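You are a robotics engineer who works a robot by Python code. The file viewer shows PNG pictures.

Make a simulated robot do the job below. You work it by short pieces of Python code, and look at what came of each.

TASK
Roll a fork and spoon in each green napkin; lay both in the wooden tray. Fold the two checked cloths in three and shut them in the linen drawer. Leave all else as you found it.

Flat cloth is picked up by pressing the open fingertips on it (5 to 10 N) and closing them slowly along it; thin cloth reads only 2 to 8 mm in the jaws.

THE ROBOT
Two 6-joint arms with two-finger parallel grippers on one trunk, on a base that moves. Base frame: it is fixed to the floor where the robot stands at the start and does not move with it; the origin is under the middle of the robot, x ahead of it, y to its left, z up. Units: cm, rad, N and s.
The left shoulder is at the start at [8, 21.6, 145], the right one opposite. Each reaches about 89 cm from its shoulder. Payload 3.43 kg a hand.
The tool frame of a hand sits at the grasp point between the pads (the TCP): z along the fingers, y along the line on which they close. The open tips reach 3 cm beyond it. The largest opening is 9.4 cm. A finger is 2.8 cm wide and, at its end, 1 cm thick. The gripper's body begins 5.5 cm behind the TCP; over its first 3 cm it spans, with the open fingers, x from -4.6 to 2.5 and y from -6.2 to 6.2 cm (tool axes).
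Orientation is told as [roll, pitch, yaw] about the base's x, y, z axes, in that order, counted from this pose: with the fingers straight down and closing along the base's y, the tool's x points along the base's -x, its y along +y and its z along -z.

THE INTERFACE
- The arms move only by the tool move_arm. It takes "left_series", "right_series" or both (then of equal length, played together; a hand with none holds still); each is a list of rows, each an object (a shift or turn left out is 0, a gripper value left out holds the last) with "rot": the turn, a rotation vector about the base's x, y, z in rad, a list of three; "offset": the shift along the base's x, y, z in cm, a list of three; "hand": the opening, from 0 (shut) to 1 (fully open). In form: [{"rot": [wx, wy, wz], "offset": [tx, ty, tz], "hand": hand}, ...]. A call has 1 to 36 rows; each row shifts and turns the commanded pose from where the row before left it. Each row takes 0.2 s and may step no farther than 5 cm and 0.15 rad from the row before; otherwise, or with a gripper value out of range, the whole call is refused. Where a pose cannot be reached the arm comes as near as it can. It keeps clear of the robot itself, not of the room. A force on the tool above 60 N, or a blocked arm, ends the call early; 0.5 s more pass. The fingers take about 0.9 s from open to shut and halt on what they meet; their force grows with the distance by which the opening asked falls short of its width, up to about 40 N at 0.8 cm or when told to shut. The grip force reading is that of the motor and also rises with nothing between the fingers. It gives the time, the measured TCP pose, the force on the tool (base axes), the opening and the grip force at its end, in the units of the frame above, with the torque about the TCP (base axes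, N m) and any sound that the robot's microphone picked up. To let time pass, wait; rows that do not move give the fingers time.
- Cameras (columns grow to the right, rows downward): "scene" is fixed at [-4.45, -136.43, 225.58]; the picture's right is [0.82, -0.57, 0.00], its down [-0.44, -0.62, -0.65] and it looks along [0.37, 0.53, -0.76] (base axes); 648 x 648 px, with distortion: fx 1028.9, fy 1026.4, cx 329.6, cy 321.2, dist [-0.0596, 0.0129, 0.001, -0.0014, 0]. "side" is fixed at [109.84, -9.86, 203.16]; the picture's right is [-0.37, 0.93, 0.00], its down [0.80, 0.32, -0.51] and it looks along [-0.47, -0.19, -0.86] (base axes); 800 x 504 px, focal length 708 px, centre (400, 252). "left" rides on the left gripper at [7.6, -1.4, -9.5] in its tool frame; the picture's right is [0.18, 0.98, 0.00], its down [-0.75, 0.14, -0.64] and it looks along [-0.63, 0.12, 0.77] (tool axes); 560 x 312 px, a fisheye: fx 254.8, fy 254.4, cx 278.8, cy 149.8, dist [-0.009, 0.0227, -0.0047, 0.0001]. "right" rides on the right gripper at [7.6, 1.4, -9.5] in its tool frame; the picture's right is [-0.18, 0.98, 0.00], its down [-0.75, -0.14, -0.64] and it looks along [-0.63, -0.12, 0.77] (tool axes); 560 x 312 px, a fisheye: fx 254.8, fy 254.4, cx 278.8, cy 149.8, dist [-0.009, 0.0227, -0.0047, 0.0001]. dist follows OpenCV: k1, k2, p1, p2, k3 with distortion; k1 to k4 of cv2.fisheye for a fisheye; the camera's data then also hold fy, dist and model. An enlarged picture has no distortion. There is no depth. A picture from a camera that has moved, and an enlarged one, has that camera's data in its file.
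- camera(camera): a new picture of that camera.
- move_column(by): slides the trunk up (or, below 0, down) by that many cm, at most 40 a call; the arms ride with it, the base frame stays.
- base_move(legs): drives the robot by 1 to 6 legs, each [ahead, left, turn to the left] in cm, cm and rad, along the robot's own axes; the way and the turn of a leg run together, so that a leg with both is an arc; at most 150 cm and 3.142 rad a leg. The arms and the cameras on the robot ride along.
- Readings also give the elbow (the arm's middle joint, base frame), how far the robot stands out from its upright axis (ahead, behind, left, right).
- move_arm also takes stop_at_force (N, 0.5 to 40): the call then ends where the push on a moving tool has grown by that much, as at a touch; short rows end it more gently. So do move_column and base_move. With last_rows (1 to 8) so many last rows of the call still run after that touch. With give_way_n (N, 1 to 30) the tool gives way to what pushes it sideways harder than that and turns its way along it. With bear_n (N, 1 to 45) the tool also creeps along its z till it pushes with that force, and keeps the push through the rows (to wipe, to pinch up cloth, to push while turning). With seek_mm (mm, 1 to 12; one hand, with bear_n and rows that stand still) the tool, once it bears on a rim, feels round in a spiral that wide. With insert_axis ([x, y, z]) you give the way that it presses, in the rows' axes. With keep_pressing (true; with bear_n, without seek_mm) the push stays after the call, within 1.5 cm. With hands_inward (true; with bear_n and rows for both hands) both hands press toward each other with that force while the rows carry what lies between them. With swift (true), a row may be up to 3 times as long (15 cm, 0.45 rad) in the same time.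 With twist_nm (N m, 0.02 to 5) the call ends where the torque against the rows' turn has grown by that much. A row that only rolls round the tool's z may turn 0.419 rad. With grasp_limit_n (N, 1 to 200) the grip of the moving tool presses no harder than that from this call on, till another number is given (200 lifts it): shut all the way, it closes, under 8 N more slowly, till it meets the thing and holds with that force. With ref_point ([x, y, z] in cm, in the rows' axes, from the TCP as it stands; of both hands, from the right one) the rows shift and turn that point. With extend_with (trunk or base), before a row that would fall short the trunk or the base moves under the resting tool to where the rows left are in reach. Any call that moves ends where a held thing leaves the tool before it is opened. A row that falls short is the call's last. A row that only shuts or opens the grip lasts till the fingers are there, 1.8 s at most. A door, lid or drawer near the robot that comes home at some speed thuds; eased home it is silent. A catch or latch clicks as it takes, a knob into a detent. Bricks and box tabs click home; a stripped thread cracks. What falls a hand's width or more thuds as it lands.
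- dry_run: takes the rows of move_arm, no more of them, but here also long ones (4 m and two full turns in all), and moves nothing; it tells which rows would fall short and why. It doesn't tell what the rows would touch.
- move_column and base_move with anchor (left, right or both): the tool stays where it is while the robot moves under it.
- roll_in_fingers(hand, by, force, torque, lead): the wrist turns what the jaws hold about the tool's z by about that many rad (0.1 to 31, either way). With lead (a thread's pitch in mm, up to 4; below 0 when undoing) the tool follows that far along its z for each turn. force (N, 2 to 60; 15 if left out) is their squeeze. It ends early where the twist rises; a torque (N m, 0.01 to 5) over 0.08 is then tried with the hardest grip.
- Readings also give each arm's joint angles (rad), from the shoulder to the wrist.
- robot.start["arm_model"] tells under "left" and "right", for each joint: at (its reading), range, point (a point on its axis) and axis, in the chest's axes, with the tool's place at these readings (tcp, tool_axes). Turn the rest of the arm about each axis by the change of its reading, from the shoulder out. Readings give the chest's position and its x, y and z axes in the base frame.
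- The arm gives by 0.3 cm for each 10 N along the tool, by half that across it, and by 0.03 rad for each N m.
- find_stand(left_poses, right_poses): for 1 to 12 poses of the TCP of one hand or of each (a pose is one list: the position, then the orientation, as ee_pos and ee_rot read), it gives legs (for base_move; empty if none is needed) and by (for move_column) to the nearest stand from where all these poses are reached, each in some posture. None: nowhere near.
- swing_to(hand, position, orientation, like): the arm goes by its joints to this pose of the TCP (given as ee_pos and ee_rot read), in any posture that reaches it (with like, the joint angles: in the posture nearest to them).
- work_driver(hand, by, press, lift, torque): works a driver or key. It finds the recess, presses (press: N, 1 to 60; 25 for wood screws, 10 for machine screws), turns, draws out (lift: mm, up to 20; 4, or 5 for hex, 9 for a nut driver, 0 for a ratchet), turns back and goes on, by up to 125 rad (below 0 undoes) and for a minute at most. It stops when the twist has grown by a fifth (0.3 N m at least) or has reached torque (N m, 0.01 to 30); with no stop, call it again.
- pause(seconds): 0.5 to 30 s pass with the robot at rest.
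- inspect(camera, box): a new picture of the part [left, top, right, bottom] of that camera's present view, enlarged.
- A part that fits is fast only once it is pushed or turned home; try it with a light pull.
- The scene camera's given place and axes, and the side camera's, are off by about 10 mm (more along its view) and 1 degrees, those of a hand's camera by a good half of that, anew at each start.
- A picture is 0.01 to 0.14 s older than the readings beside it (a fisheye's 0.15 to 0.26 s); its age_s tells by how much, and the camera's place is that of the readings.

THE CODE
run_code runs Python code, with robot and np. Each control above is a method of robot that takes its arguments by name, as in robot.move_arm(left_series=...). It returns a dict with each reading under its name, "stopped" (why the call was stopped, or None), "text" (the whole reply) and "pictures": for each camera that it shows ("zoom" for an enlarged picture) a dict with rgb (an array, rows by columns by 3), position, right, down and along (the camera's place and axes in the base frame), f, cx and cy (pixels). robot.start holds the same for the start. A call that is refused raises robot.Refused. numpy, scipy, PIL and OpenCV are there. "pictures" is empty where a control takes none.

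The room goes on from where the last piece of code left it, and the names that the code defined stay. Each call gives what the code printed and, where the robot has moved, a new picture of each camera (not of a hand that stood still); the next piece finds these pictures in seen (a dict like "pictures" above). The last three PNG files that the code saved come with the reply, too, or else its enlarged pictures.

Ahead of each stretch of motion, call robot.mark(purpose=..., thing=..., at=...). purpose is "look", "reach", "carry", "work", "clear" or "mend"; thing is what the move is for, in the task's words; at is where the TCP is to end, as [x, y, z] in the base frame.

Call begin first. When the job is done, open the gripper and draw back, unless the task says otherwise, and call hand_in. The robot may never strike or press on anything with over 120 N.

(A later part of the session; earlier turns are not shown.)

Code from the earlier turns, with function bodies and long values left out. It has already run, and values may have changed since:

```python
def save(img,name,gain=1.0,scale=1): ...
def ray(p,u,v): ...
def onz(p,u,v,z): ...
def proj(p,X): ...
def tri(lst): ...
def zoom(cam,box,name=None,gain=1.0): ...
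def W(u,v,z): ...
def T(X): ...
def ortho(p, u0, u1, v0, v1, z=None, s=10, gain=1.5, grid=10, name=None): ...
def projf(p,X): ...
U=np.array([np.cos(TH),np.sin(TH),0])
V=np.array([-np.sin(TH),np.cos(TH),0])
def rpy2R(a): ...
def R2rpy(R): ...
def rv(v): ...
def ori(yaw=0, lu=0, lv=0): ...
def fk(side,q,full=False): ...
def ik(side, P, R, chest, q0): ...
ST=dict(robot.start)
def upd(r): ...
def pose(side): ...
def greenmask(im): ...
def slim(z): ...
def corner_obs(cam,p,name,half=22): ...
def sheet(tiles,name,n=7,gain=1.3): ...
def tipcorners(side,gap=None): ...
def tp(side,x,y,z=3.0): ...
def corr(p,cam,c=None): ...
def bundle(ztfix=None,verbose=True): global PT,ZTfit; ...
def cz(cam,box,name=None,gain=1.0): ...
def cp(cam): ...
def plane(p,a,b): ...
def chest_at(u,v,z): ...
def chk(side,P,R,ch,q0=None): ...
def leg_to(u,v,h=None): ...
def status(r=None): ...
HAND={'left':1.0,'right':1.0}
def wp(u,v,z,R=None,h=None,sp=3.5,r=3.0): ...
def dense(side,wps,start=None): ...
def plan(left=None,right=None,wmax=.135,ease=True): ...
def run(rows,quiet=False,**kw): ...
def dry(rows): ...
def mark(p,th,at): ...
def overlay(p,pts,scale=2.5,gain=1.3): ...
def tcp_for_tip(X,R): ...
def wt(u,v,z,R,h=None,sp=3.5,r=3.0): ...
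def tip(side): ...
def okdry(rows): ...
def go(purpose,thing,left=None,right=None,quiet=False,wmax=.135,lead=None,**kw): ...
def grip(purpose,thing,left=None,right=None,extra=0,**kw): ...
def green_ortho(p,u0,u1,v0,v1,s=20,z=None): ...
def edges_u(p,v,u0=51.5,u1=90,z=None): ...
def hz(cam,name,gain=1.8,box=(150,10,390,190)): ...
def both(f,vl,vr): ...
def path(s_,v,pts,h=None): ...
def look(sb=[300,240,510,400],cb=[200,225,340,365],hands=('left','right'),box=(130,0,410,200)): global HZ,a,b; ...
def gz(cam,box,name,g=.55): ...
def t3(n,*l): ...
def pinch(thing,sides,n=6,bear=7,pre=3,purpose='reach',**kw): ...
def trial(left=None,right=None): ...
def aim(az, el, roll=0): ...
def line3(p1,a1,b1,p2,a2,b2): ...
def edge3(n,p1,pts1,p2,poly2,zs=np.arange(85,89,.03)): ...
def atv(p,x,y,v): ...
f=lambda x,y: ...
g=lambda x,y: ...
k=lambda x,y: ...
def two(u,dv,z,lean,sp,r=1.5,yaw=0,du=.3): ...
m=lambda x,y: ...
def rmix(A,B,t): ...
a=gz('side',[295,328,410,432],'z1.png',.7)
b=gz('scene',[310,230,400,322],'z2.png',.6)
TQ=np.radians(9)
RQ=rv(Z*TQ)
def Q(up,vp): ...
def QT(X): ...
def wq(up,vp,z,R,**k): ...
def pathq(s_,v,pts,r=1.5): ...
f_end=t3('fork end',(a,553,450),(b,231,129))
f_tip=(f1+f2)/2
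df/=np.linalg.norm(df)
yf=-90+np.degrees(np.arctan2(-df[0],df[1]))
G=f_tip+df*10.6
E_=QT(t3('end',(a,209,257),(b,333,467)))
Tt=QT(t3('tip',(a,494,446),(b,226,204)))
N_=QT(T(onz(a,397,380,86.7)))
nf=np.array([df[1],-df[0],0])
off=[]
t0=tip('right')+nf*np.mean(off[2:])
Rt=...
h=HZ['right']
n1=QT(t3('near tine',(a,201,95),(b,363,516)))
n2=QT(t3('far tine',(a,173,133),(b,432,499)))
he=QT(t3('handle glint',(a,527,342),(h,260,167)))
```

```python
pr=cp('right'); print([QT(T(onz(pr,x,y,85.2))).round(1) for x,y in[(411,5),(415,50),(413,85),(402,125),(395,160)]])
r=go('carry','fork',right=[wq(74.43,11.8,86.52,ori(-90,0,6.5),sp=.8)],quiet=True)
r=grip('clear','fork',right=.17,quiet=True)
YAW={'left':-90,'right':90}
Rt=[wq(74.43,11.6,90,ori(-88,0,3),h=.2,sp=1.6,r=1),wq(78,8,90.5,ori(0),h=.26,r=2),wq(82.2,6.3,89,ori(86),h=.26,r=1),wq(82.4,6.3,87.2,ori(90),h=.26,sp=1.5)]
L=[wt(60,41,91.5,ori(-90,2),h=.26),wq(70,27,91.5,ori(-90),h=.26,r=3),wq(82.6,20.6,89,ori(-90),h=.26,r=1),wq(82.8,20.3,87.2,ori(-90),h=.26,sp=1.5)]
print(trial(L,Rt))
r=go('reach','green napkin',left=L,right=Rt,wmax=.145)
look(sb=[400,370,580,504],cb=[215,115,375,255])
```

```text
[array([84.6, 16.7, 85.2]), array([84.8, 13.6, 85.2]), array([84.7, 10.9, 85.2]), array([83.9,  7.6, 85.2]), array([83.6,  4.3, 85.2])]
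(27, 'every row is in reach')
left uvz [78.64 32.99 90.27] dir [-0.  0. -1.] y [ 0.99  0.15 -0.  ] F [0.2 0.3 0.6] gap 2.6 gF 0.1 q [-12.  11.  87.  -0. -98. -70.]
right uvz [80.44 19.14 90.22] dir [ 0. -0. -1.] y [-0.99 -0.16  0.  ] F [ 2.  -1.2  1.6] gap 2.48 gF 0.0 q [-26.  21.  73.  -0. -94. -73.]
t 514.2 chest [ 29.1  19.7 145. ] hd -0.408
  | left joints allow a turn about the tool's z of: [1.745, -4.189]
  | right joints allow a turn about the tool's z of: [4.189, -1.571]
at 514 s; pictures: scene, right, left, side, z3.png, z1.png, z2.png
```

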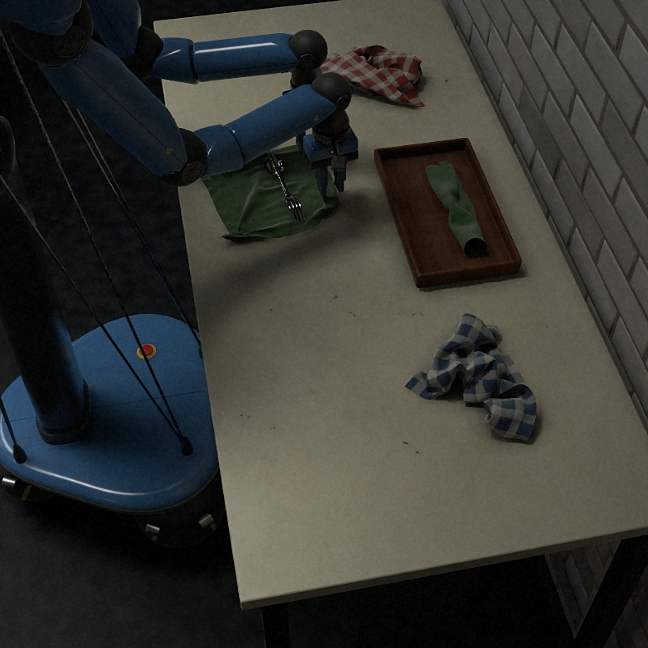

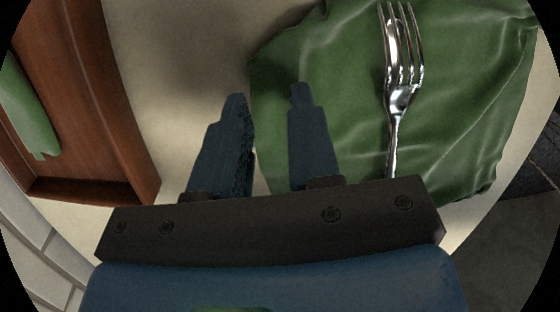

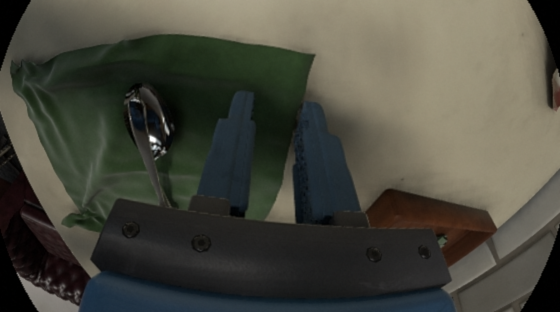

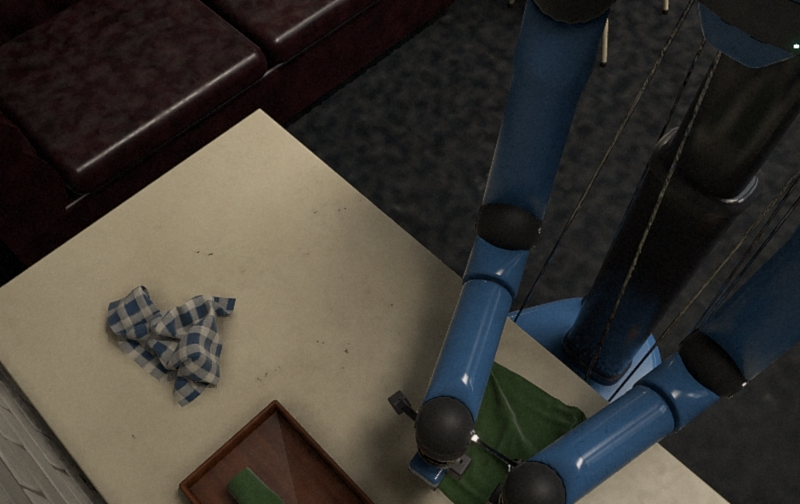

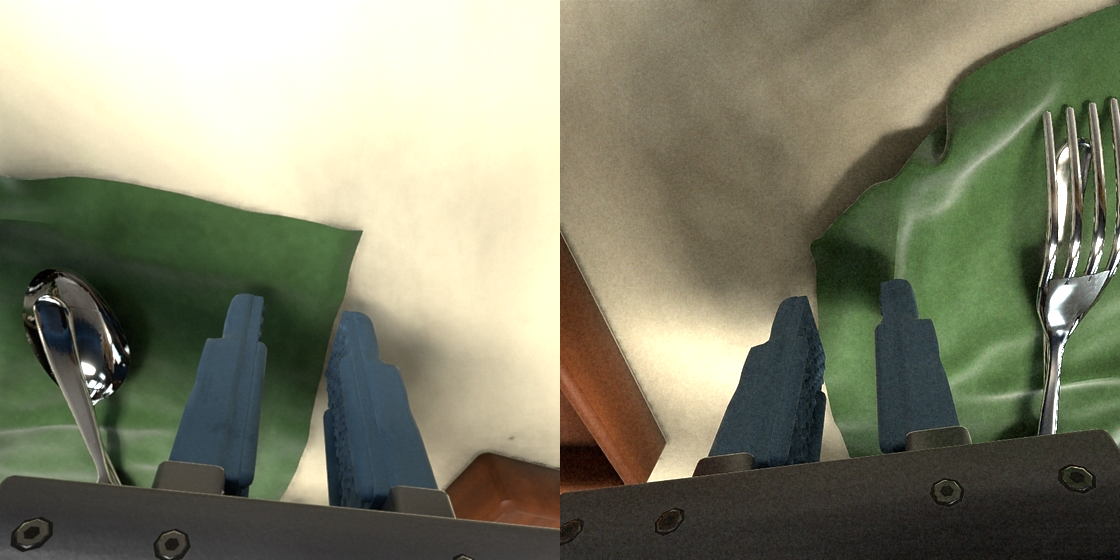

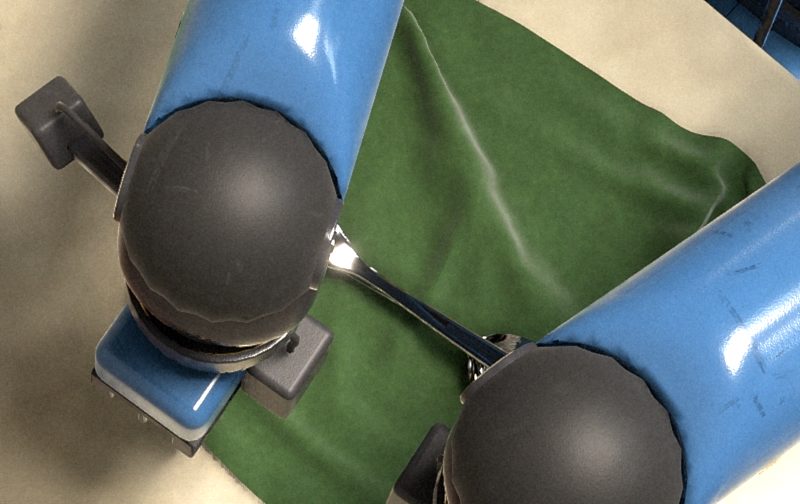

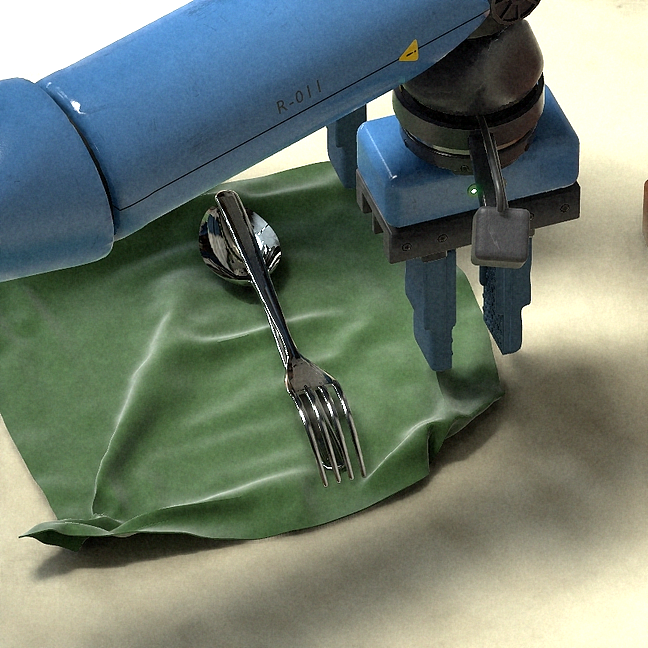

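```python
hl,hr=HZ['left'],HZ['right']
eL=np.mean([QT(T(onz(hl,x,y,85.15)))[0] for x,y in[(347,285),(337,318)]]); eR=np.mean([QT(T(onz(hr,x,y,85.15)))[0] for x,y in[(256,280),(259,330)]])
print(eL,eR,[QT(T(onz(hl,x,y,85.15))).round(1) for x,y in[(347,285),(337,318)]],[QT(T(onz(hr,x,y,85.15))).round(1) for x,y in[(256,280),(259,330)]])
def pinch2(thing,dirs,n=5,bear=7,pre=3,purpose='reach',**kw):
    # dirs: side -> uvz direction in which the hand slides while closing (toward the finger that is to stay still)
    rows={}
    for s_,dv in dirs.items():
        h=HAND[s_]; half=(ST[s_+'_finger_gap']-.2)/2; o=W(*dv)*half/n
        rows[s_]=[dict() for _ in range(pre)]+[dict(hand=float(h*(1-(i+1)/n)),offset=o.tolist()) for i in range(n)]+[dict() for _ in range(3)]
    mark(purpose,thing,pose(list(dirs)[-1])[0])
    return run(rows,bear_n=bear,**kw)
UQ=np.array([np.cos(TQ),np.sin(TQ),0])
r=go('reach','green napkin',left=[wq(eL-.75-1.27,20.3,85.42,ori(-90),h=.26,sp=1.2)],right=[wq(eR-.75-1.24,6.4,85.42,ori(90),h=.26,sp=1.2)],quiet=True)
r=pinch2('green napkin',{'left':-UQ,'right':-UQ},grasp_limit_n=8)
print(QT(tip('left')),QT(tip('right')))
look(sb=None,cb=[215,115,375,255])
```

```text
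84.52007397988132 83.93243943620618 [array([84.5, 21.5, 85.2]), array([84.5, 20.1, 85.2])] [array([83.7,  5.2, 85.2]), array([84.2,  7.5, 85.2])]
left uvz [77.23 32.82 88.15] dir [ 0.  0. -1.] y [0.99 0.16 0.  ] F [0.7 1.2 9.5] gap 0.18 gF 24.3 q [-12.   9.  86.  -0. -95. -69.]
right uvz [78.81 19.01 88.14] dir [ 0.  0. -1.] y [-0.99 -0.16 -0.  ] F [1.6 0.4 4.6] gap 0.18 gF 16.5 q [-26.  18.  73.   0. -91. -73.]
t 518.1 chest [ 28.9  19.7 145. ] hd -0.408
  | left_mean force: [1.33, 0.32, 7.47]
  | right_mean force: [2.34, -0.56, 6.36]
  | left joints allow a turn about the tool's z of: [1.745, -4.189]
  | right joints allow a turn about the tool's z of: [4.189, -1.745]
[81.4206575  20.33523621 85.150006  ] [80.8277673   6.45850857 85.140027  ]
at 518 s; pictures: scene, right, left, side, z3.png, z2.png
```

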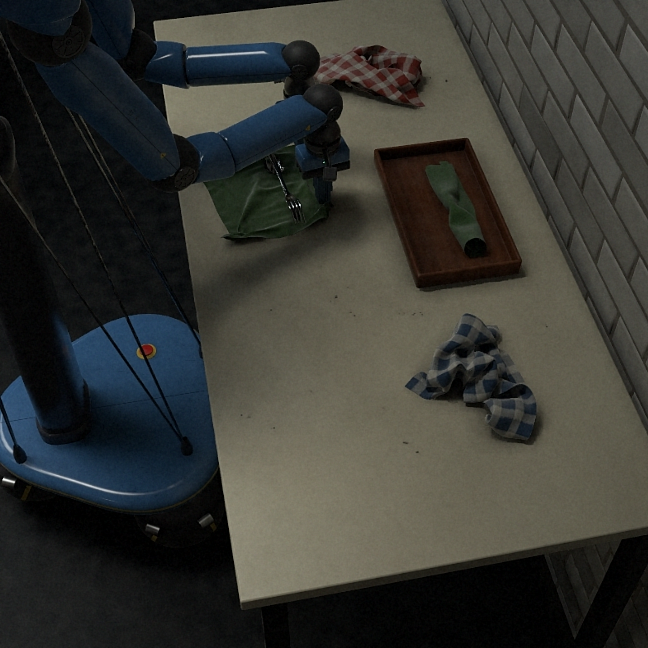

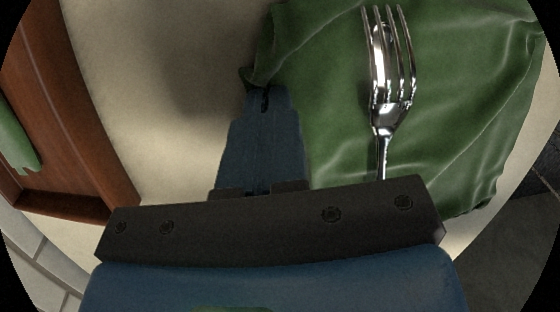

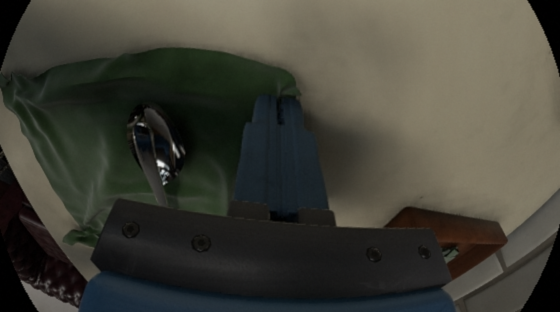

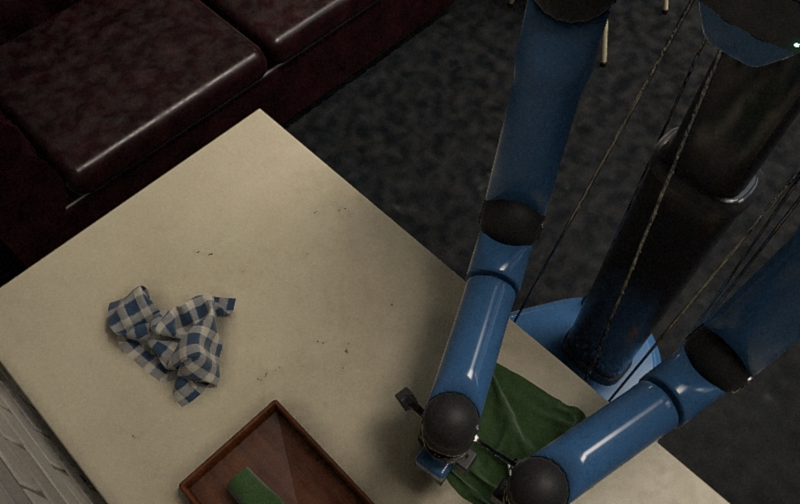

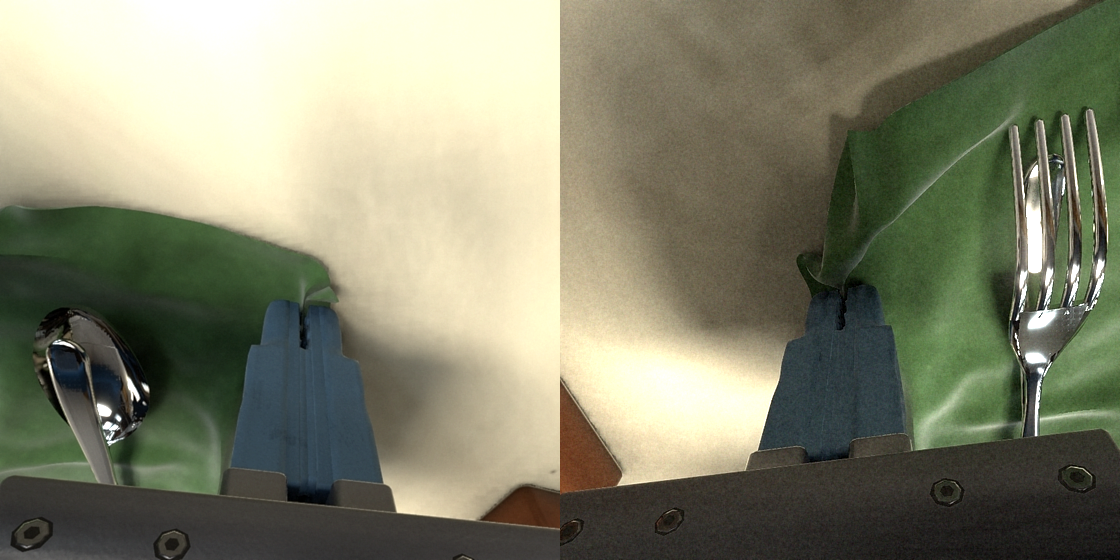

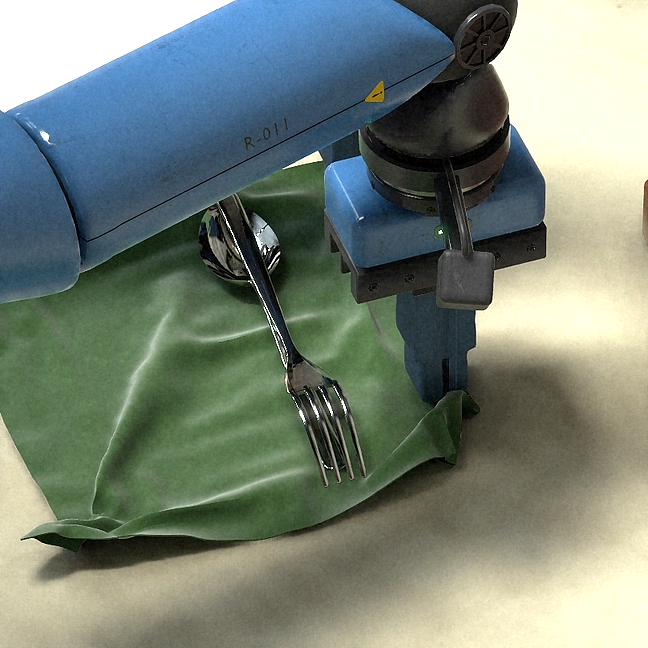

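```python
L=pathq('left',20.3,[(80.3,88.5,4,1.4),(77.3,90.6,10,1.5),(73.8,89.9,17,1.5),(72.0,88.5,22,1.2),(71.6,87.25,22,.9)])
Rt=pathq('right',6.4,[(79.6,88.4,4,1.4),(76.7,90.5,10,1.5),(73.3,89.8,17,1.5),(71.7,88.3,22,1.2),(71.3,86.7,22,.9)])
print(trial(L,Rt))
r=go('work','green napkin',left=L,right=Rt)
print(QT(tip('left')),QT(tip('right')))
look(sb=[400,350,600,504],cb=[215,115,375,255])
```

```text
(13, 'every row is in reach')
left uvz [66.41 31.12 89.67] dir [ 0.37  0.06 -0.93] y [0.92 0.15 0.37] F [ 1.3 -0.5  0. ] gap 0.18 gF 24.8 q [-28. -17. 113. -13. -78. -53.]
right uvz [68.25 17.33 89.22] dir [ 0.37  0.06 -0.93] y [-0.92 -0.14 -0.37] F [2.5 0.9 1.4] gap 0.18 gF 16.0 q [-37. -10. 106. -10. -77. -61.]
t 521.3 chest [ 29.1  19.7 144.9] hd -0.408
  | left joints allow a turn about the tool's z of: [2.094, -3.84]
  | right joints allow a turn about the tool's z of: [4.014, -1.92]
[71.57886072 20.34256154 86.88512582] [71.24629118  6.43222935 86.43847941]
at 521 s; pictures: scene, right, left, side, z3.png, z1.png, z2.png
```

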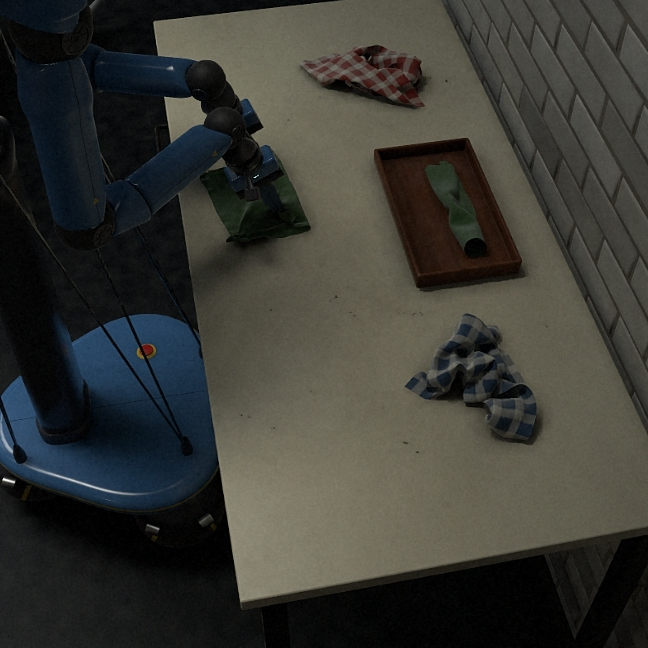

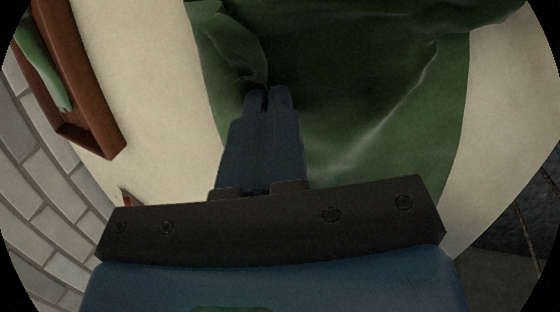

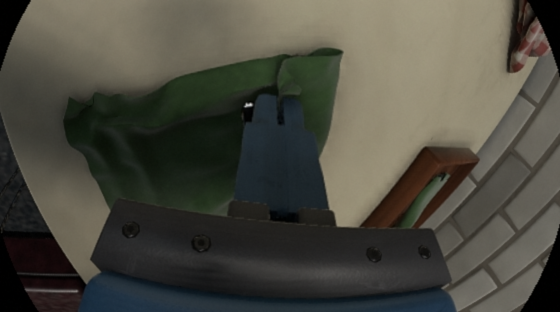

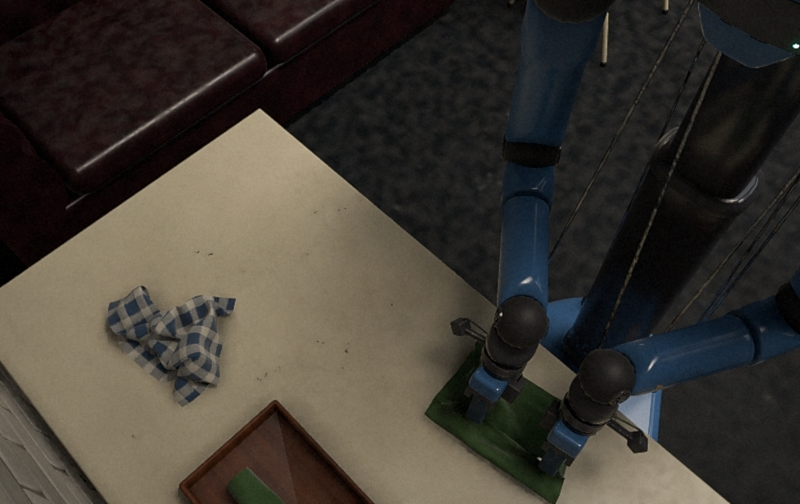

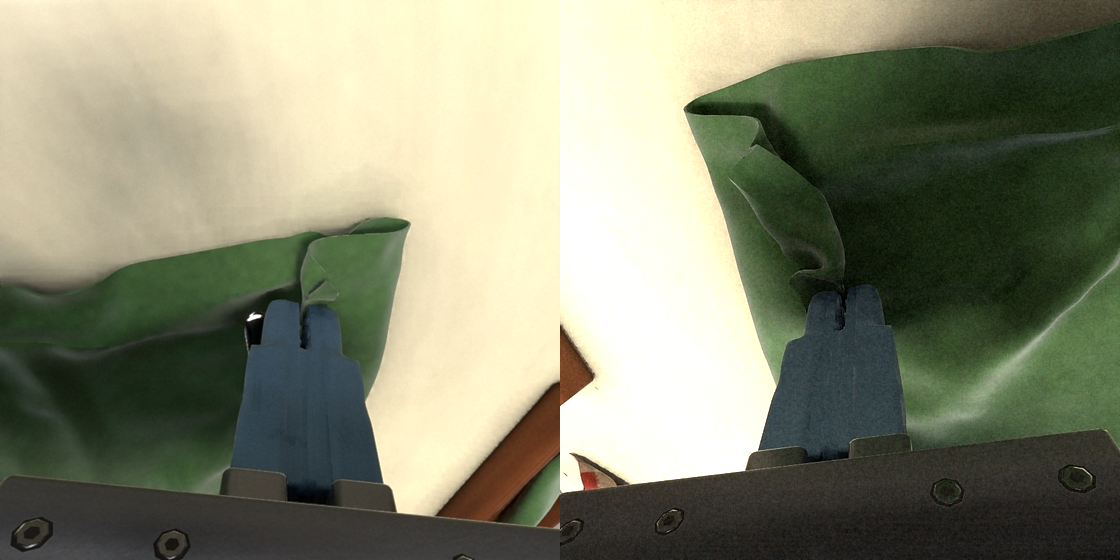

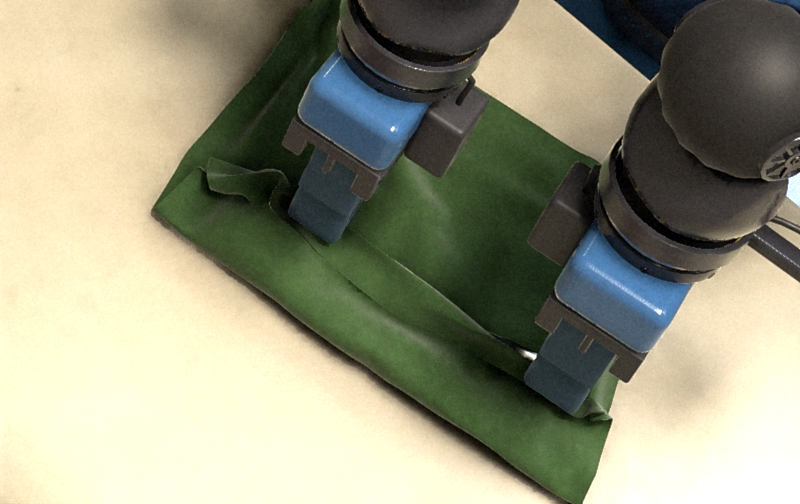

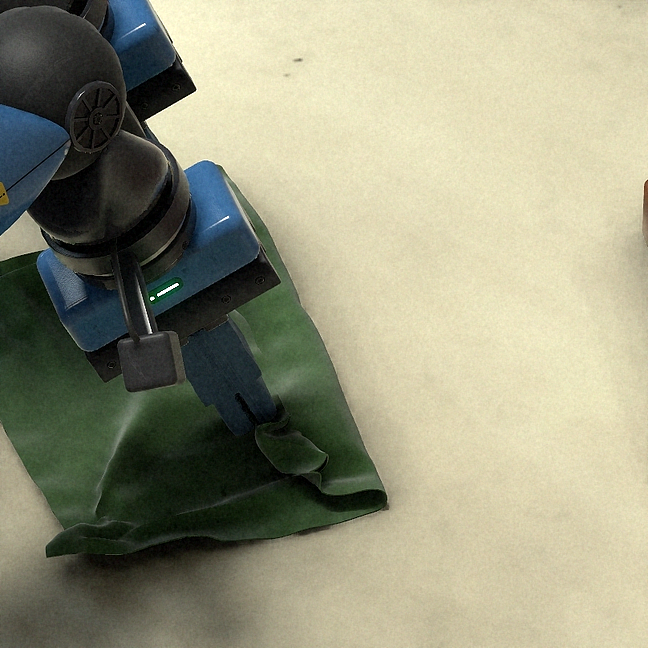

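```python
hl,hr=HZ['left'],HZ['right']
e1=gz('left',[225,80,305,140],'z1.png',.5); e3=gz('side',[505,425,560,470],'z2.png',.5)
print('fork end',[QT(T(onz(hl,254,315,z))).round(1) for z in(85.4,86,86.6)])
print('glint',[QT(T(onz(a,529,355,z))).round(1) for z in(85.4,86,86.6)], [QT(T(onz(a,490,334,z))).round(1) for z in(85.4,86)])
print('fold',[QT(T(onz(a,x,y,85.9))).round(1) for x,y in[(153,213),(220,262),(290,312),(380,378),(470,432),(560,490)]])
def orthoq(p,u0,u1,v0,v1,z=85.3,s=18,gain=1.0,grid=2,name='o.png'):
    global U,V
    U0,V0=U,V
    U,V=RQ@U0,RQ@V0
    try: return ortho(p,u0,u1,v0,v1,z=z,s=s,gain=gain,grid=grid,name=name)
    finally: U,V=U0,V0
im=orthoq(a,56,82,-4,28,z=85.8,s=24)
```

```text
fork end [array([70.4, 20.3, 85.4]), array([70.2, 20.7, 86. ]), array([70. , 21. , 86.6])]
glint [array([70.7, 18.6, 85.4]), array([70.9, 18.6, 86. ]), array([71.1, 18.6, 86.6])] [array([71. , 16.5, 85.4]), array([71.2, 16.5, 86. ])]
fold [array([76. , -0.6, 85.9]), array([76.1,  3.6, 85.9]), array([76.1,  7.8, 85.9]), array([76.2, 13.2, 85.9]), array([75.8, 18.2, 85.9]), array([75.6, 23.1, 85.9])]
at 521 s; pictures: z1.png, z2.png, o.png
```

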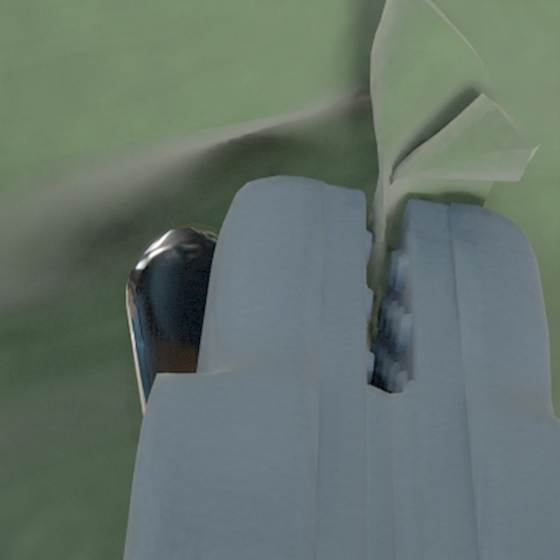

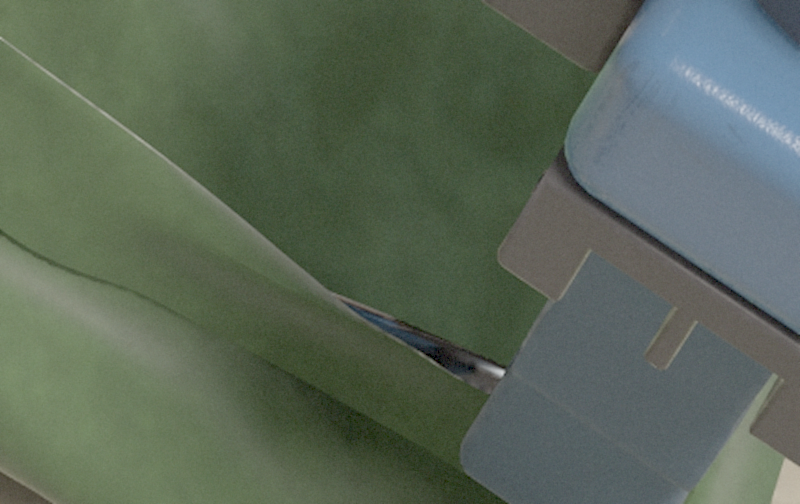

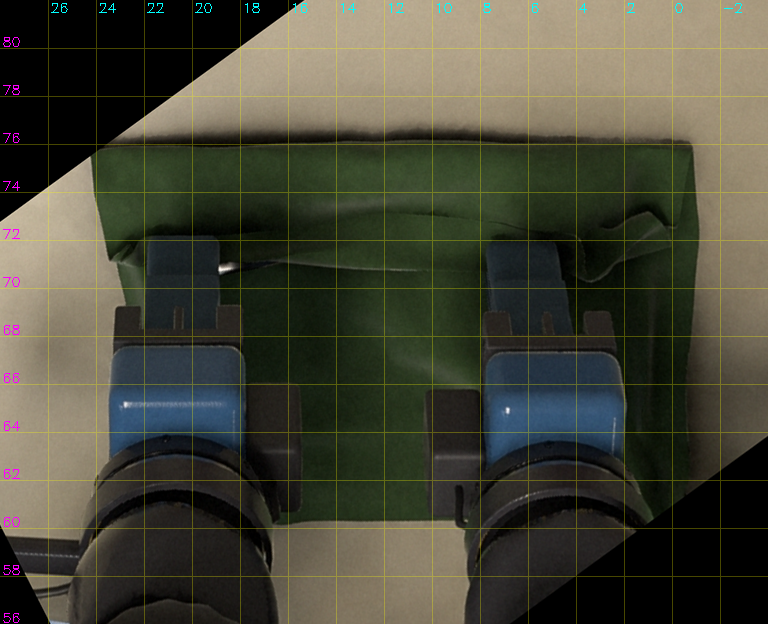

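```python
r=grip('work','green napkin',left=.15,right=.15,quiet=True)
L=pathq('left',20.3,[(70.8,86.5,18,.9),(68.6,86.0,10,1.1),(66.5,88.3,4,1.8,.22)],r=.6)+[wq(62.2,19.5,88.2,ori(-90),h=.26,sp=2)]
Rt=pathq('right',6.4,[(70.6,86.1,18,.9),(68.4,85.9,10,1.1),(66.5,88.3,4,1.8,.22)],r=.6)+[wq(62.6,5.5,88.2,ori(90),h=.26,sp=2)]
print(trial(L,Rt))
r=go('work','green napkin',left=L,right=Rt)
look(sb=[410,330,610,504],cb=[195,125,335,255],box=(110,0,450,230))
```

```text
(7, 'every row is in reach')
left uvz [58.4  29.   91.23] dir [ 0.  0. -1.] y [0.99 0.15 0.  ] F [2.1 1.5 0.4] gap 2.39 gF 0.1 q [ -30.  -17.  118.   -0. -101.  -51.]
right uvz [61.01 15.13 91.24] dir [-0. -0. -1.] y [-0.99 -0.16  0.  ] F [2.5 1.5 1.1] gap 2.37 gF 0.0 q [ -35.  -10.  112.    0. -103.  -64.]
t 524.0 chest [ 29.1  19.7 144.9] hd -0.408
  | left joints allow a turn about the tool's z of: [2.094, -3.84]
  | right joints allow a turn about the tool's z of: [4.014, -1.745]
at 524 s; pictures: scene, right, left, side, z3.png, z1.png, z2.png
```

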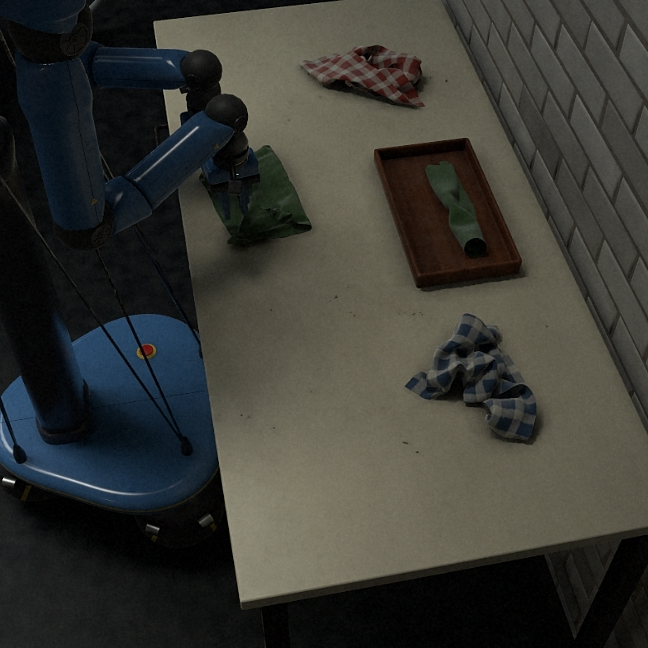

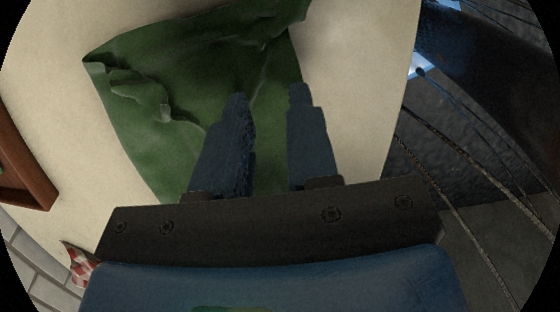

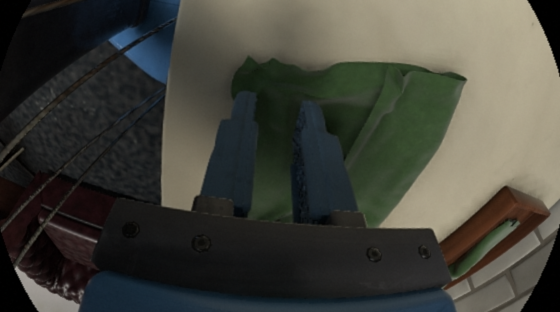

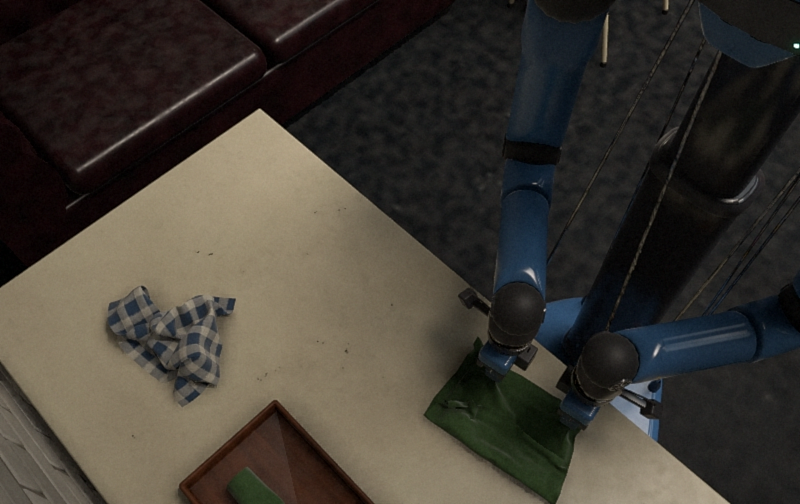

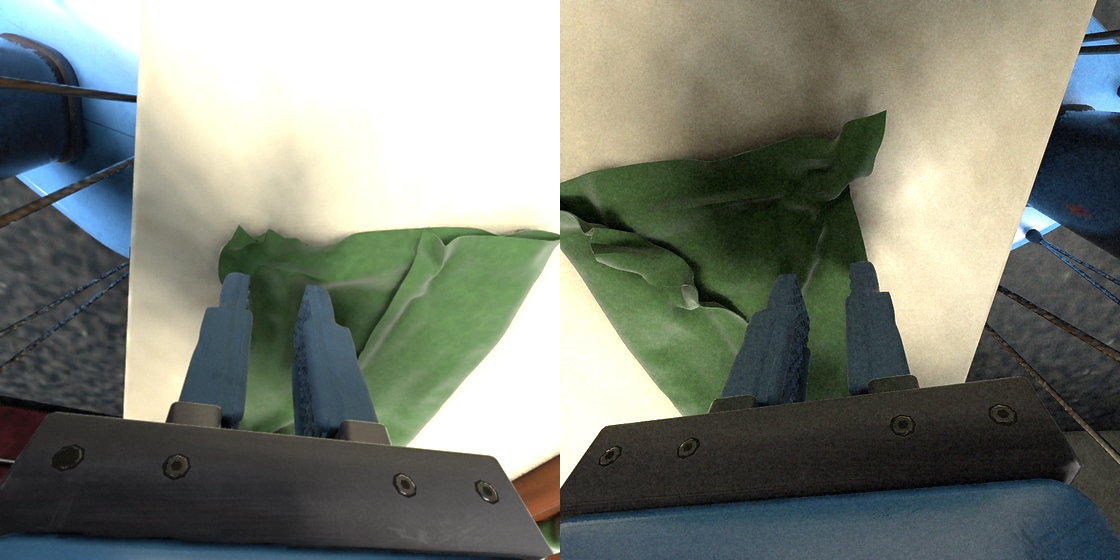

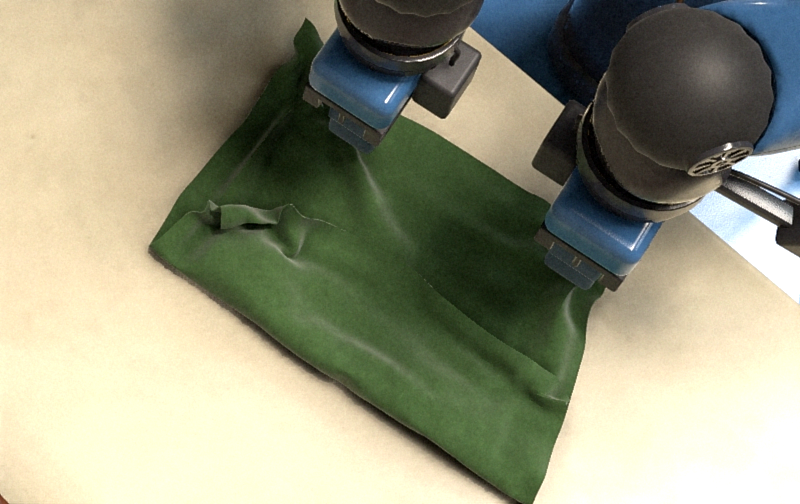

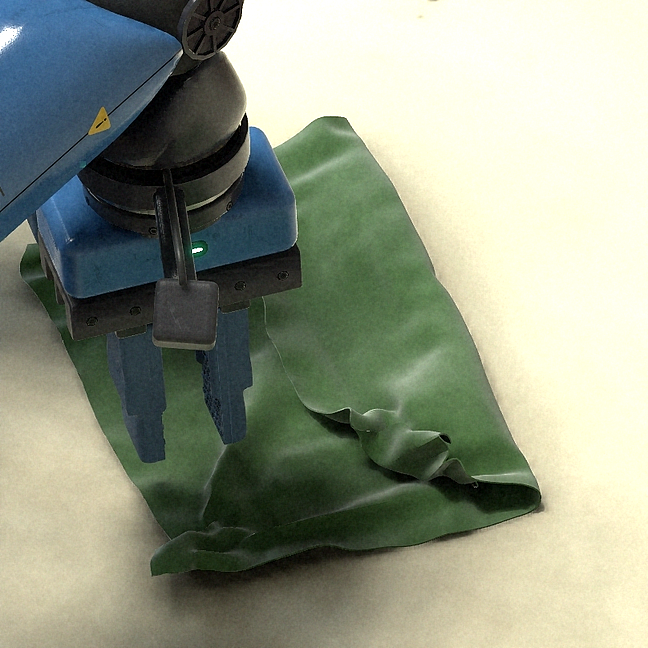

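```python
im=orthoq(a,56,82,-4,28,z=85.3,s=24)
print([QT(T(onz(b,x,y,85.2))).round(1) for x,y in[(150,505),(122,465),(95,410),(70,350),(45,305),(22,268)]])
hl=HZ['left']; print([QT(T(onz(hl,x,y,85.3))).round(1) for x,y in[(219,262),(222,245)]])
```

```text
[array([60.6,  4.6, 85.2]), array([60.2,  7.3, 85.2]), array([60. , 10.9, 85.2]), array([60.1, 14.8, 85.2]), array([59.8, 17.9, 85.2]), array([59.5, 20.5, 85.2])]
[array([59.3, 19.7, 85.3]), array([59.4, 20.6, 85.3])]
at 524 s; pictures: o.png
```

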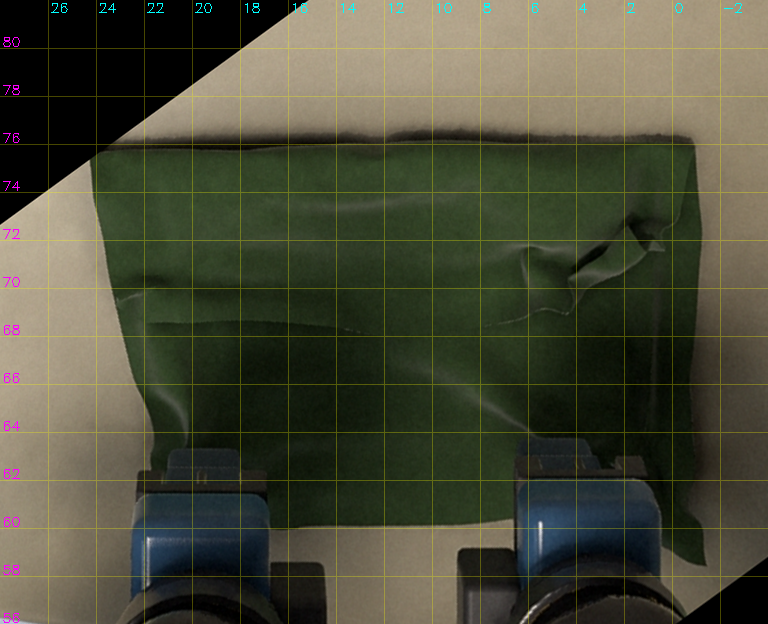

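```python
r=go('reach','green napkin',left=[wq(61.6,18.8,86.8,ori(-90),sp=1.4,r=.6),wq(61.6,18.8,85.42,ori(-90),sp=1.1)],right=[wq(62.5,4.9,86.8,ori(90),sp=1.4,r=.6),wq(62.5,4.9,85.45,ori(90),sp=1.1)],quiet=True)
r=pinch2('green napkin',{'left':UQ,'right':UQ},grasp_limit_n=8)
print(QT(tip('left')),QT(tip('right')))
look(sb=[410,330,610,504],cb=[195,125,335,255],box=(110,0,450,230))
```

```text
left uvz [59.01 28.28 88.13] dir [-0. -0. -1.] y [ 0.99  0.15 -0.  ] F [ 0.3 -1.   6.2] gap 0.16 gF 39.8 q [-31. -16. 112.   0. -96. -51.]
right uvz [62.01 14.85 88.14] dir [ 0.01  0.01 -1.  ] y [-0.99 -0.16 -0.01] F [-1.1  0.6  8.7] gap 0.23 gF 7.3 q [-33.  -9. 106.   0. -96. -66.]
t 527.9 chest [ 29.   19.7 145. ] hd -0.408
  | left_mean force: [-0.01, -0.37, 6.29]
  | right_mean force: [-1.02, 0.23, 6.59]
  | left joints allow a turn about the tool's z of: [2.094, -3.84]
  | right joints allow a turn about the tool's z of: [4.014, -1.745]
[62.70010396 18.69542316 85.1300195 ] [63.59202697  4.99124527 85.140195  ]
at 528 s; pictures: scene, right, left, side, z3.png, z1.png, z2.png
```

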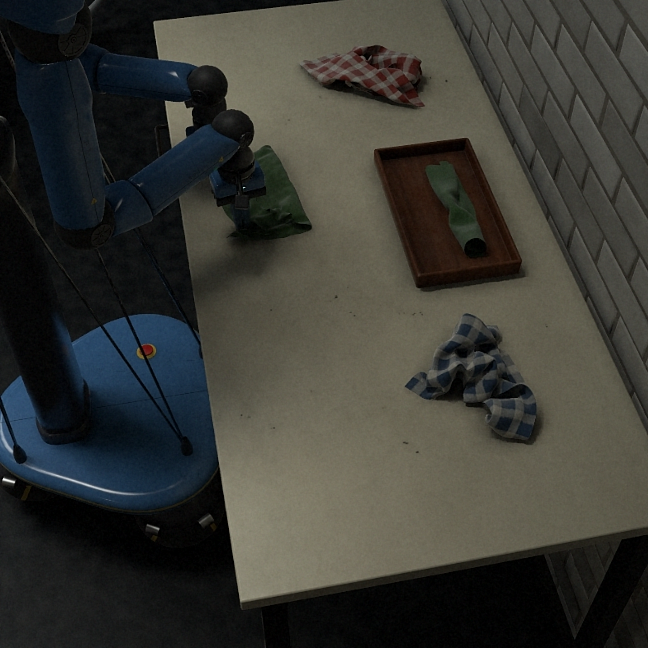

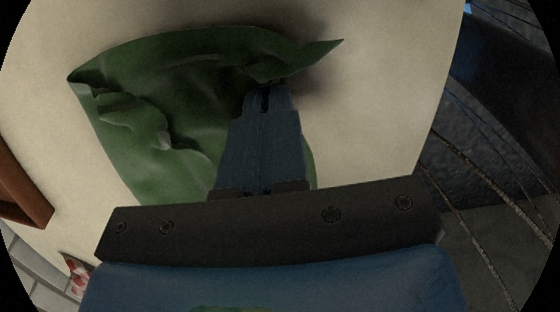

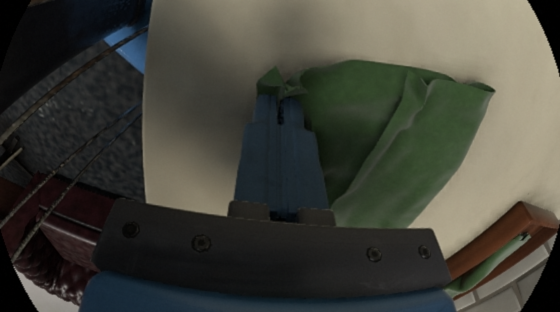

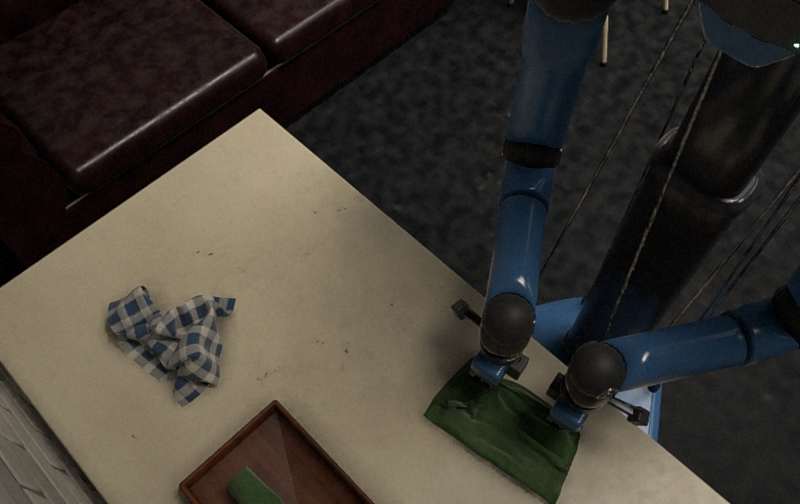

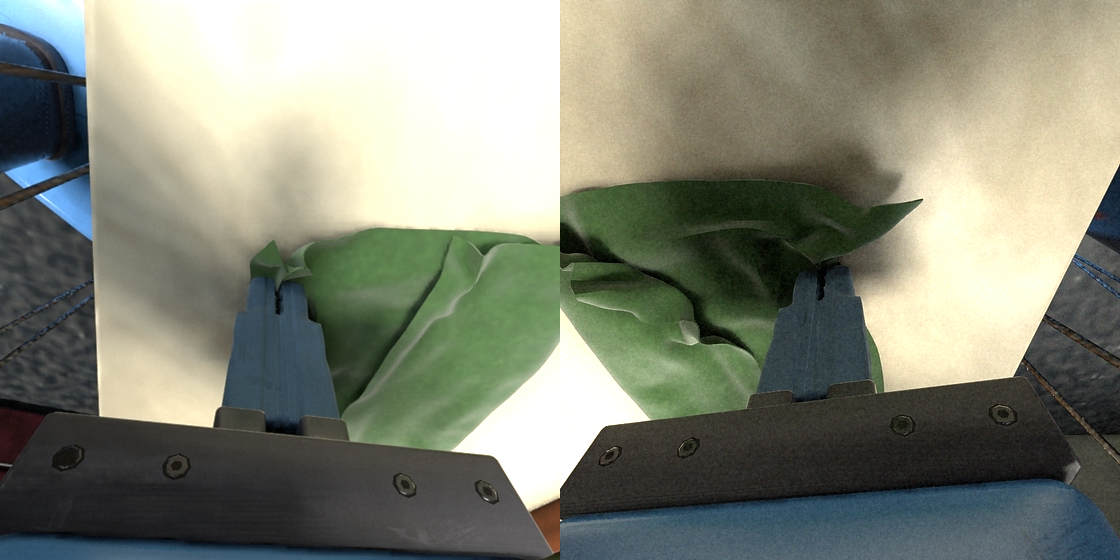

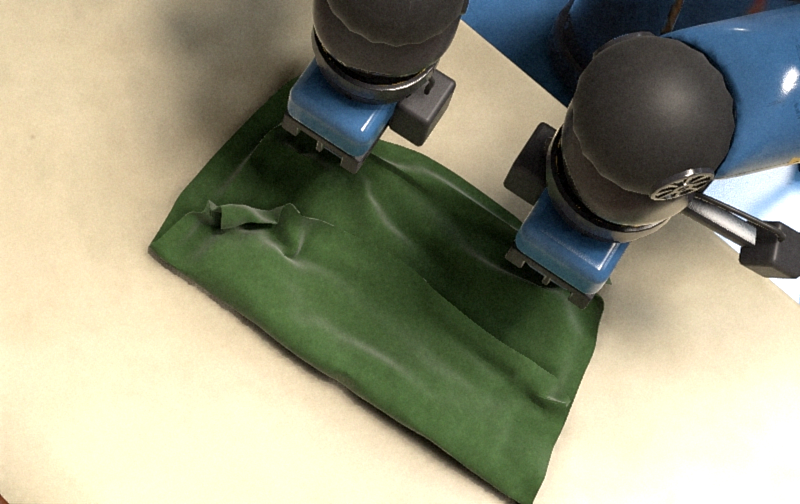

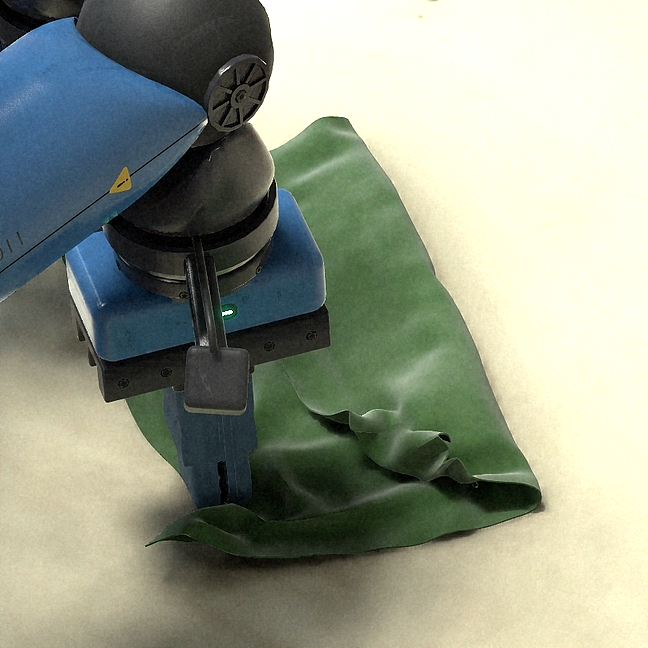

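```python
L=pathq('left',18.7,[(63.8,89.2,2,1.6),(67,93.0,3,1.7),(71.3,94.6,2,1.5)])
Rt=pathq('right',5.0,[(64.8,89.1,2,1.6),(68,92.8,3,1.7),(72.2,94.4,2,1.5)])
L2=pathq('left',18.7,[(75.6,93.7,-3,1.6),(78.6,90.6,-9,1.5),(79.6,86.5,-13,1.2)])
Rt2=pathq('right',5.0,[(76.3,93.5,-3,1.6),(79.2,90.5,-9,1.5),(80.1,86.4,-13,1.2)])
print(trial(L+L2,Rt+Rt2))
r=go('work','green napkin',left=L,right=Rt)
look(sb=[400,370,590,504],cb=[225,115,365,255],box=(110,0,450,230))
```

```text
(19, 'every row is in reach')
left uvz [67.33 29.63 97.33] dir [ 0.04  0.01 -1.  ] y [0.99 0.15 0.04] F [ 1.6 -0.5 -0.2] gap 0.21 gF 9.0 q [ -22.   -4.  118.   -1. -111.  -60.]
right uvz [70.5  16.15 97.1 ] dir [ 0.03 -0.   -1.  ] y [-0.99 -0.15 -0.03] F [2.  2.7 0.6] gap 0.21 gF 6.8 q [ -29.    4.  108.   -1. -111.  -70.]
t 530.3 chest [ 29.1  19.7 144.9] hd -0.408
  | left joints allow a turn about the tool's z of: [1.92, -4.014]
  | right joints allow a turn about the tool's z of: [4.189, -1.745]
at 530 s; pictures: scene, right, left, side, z3.png, z1.png, z2.png
```

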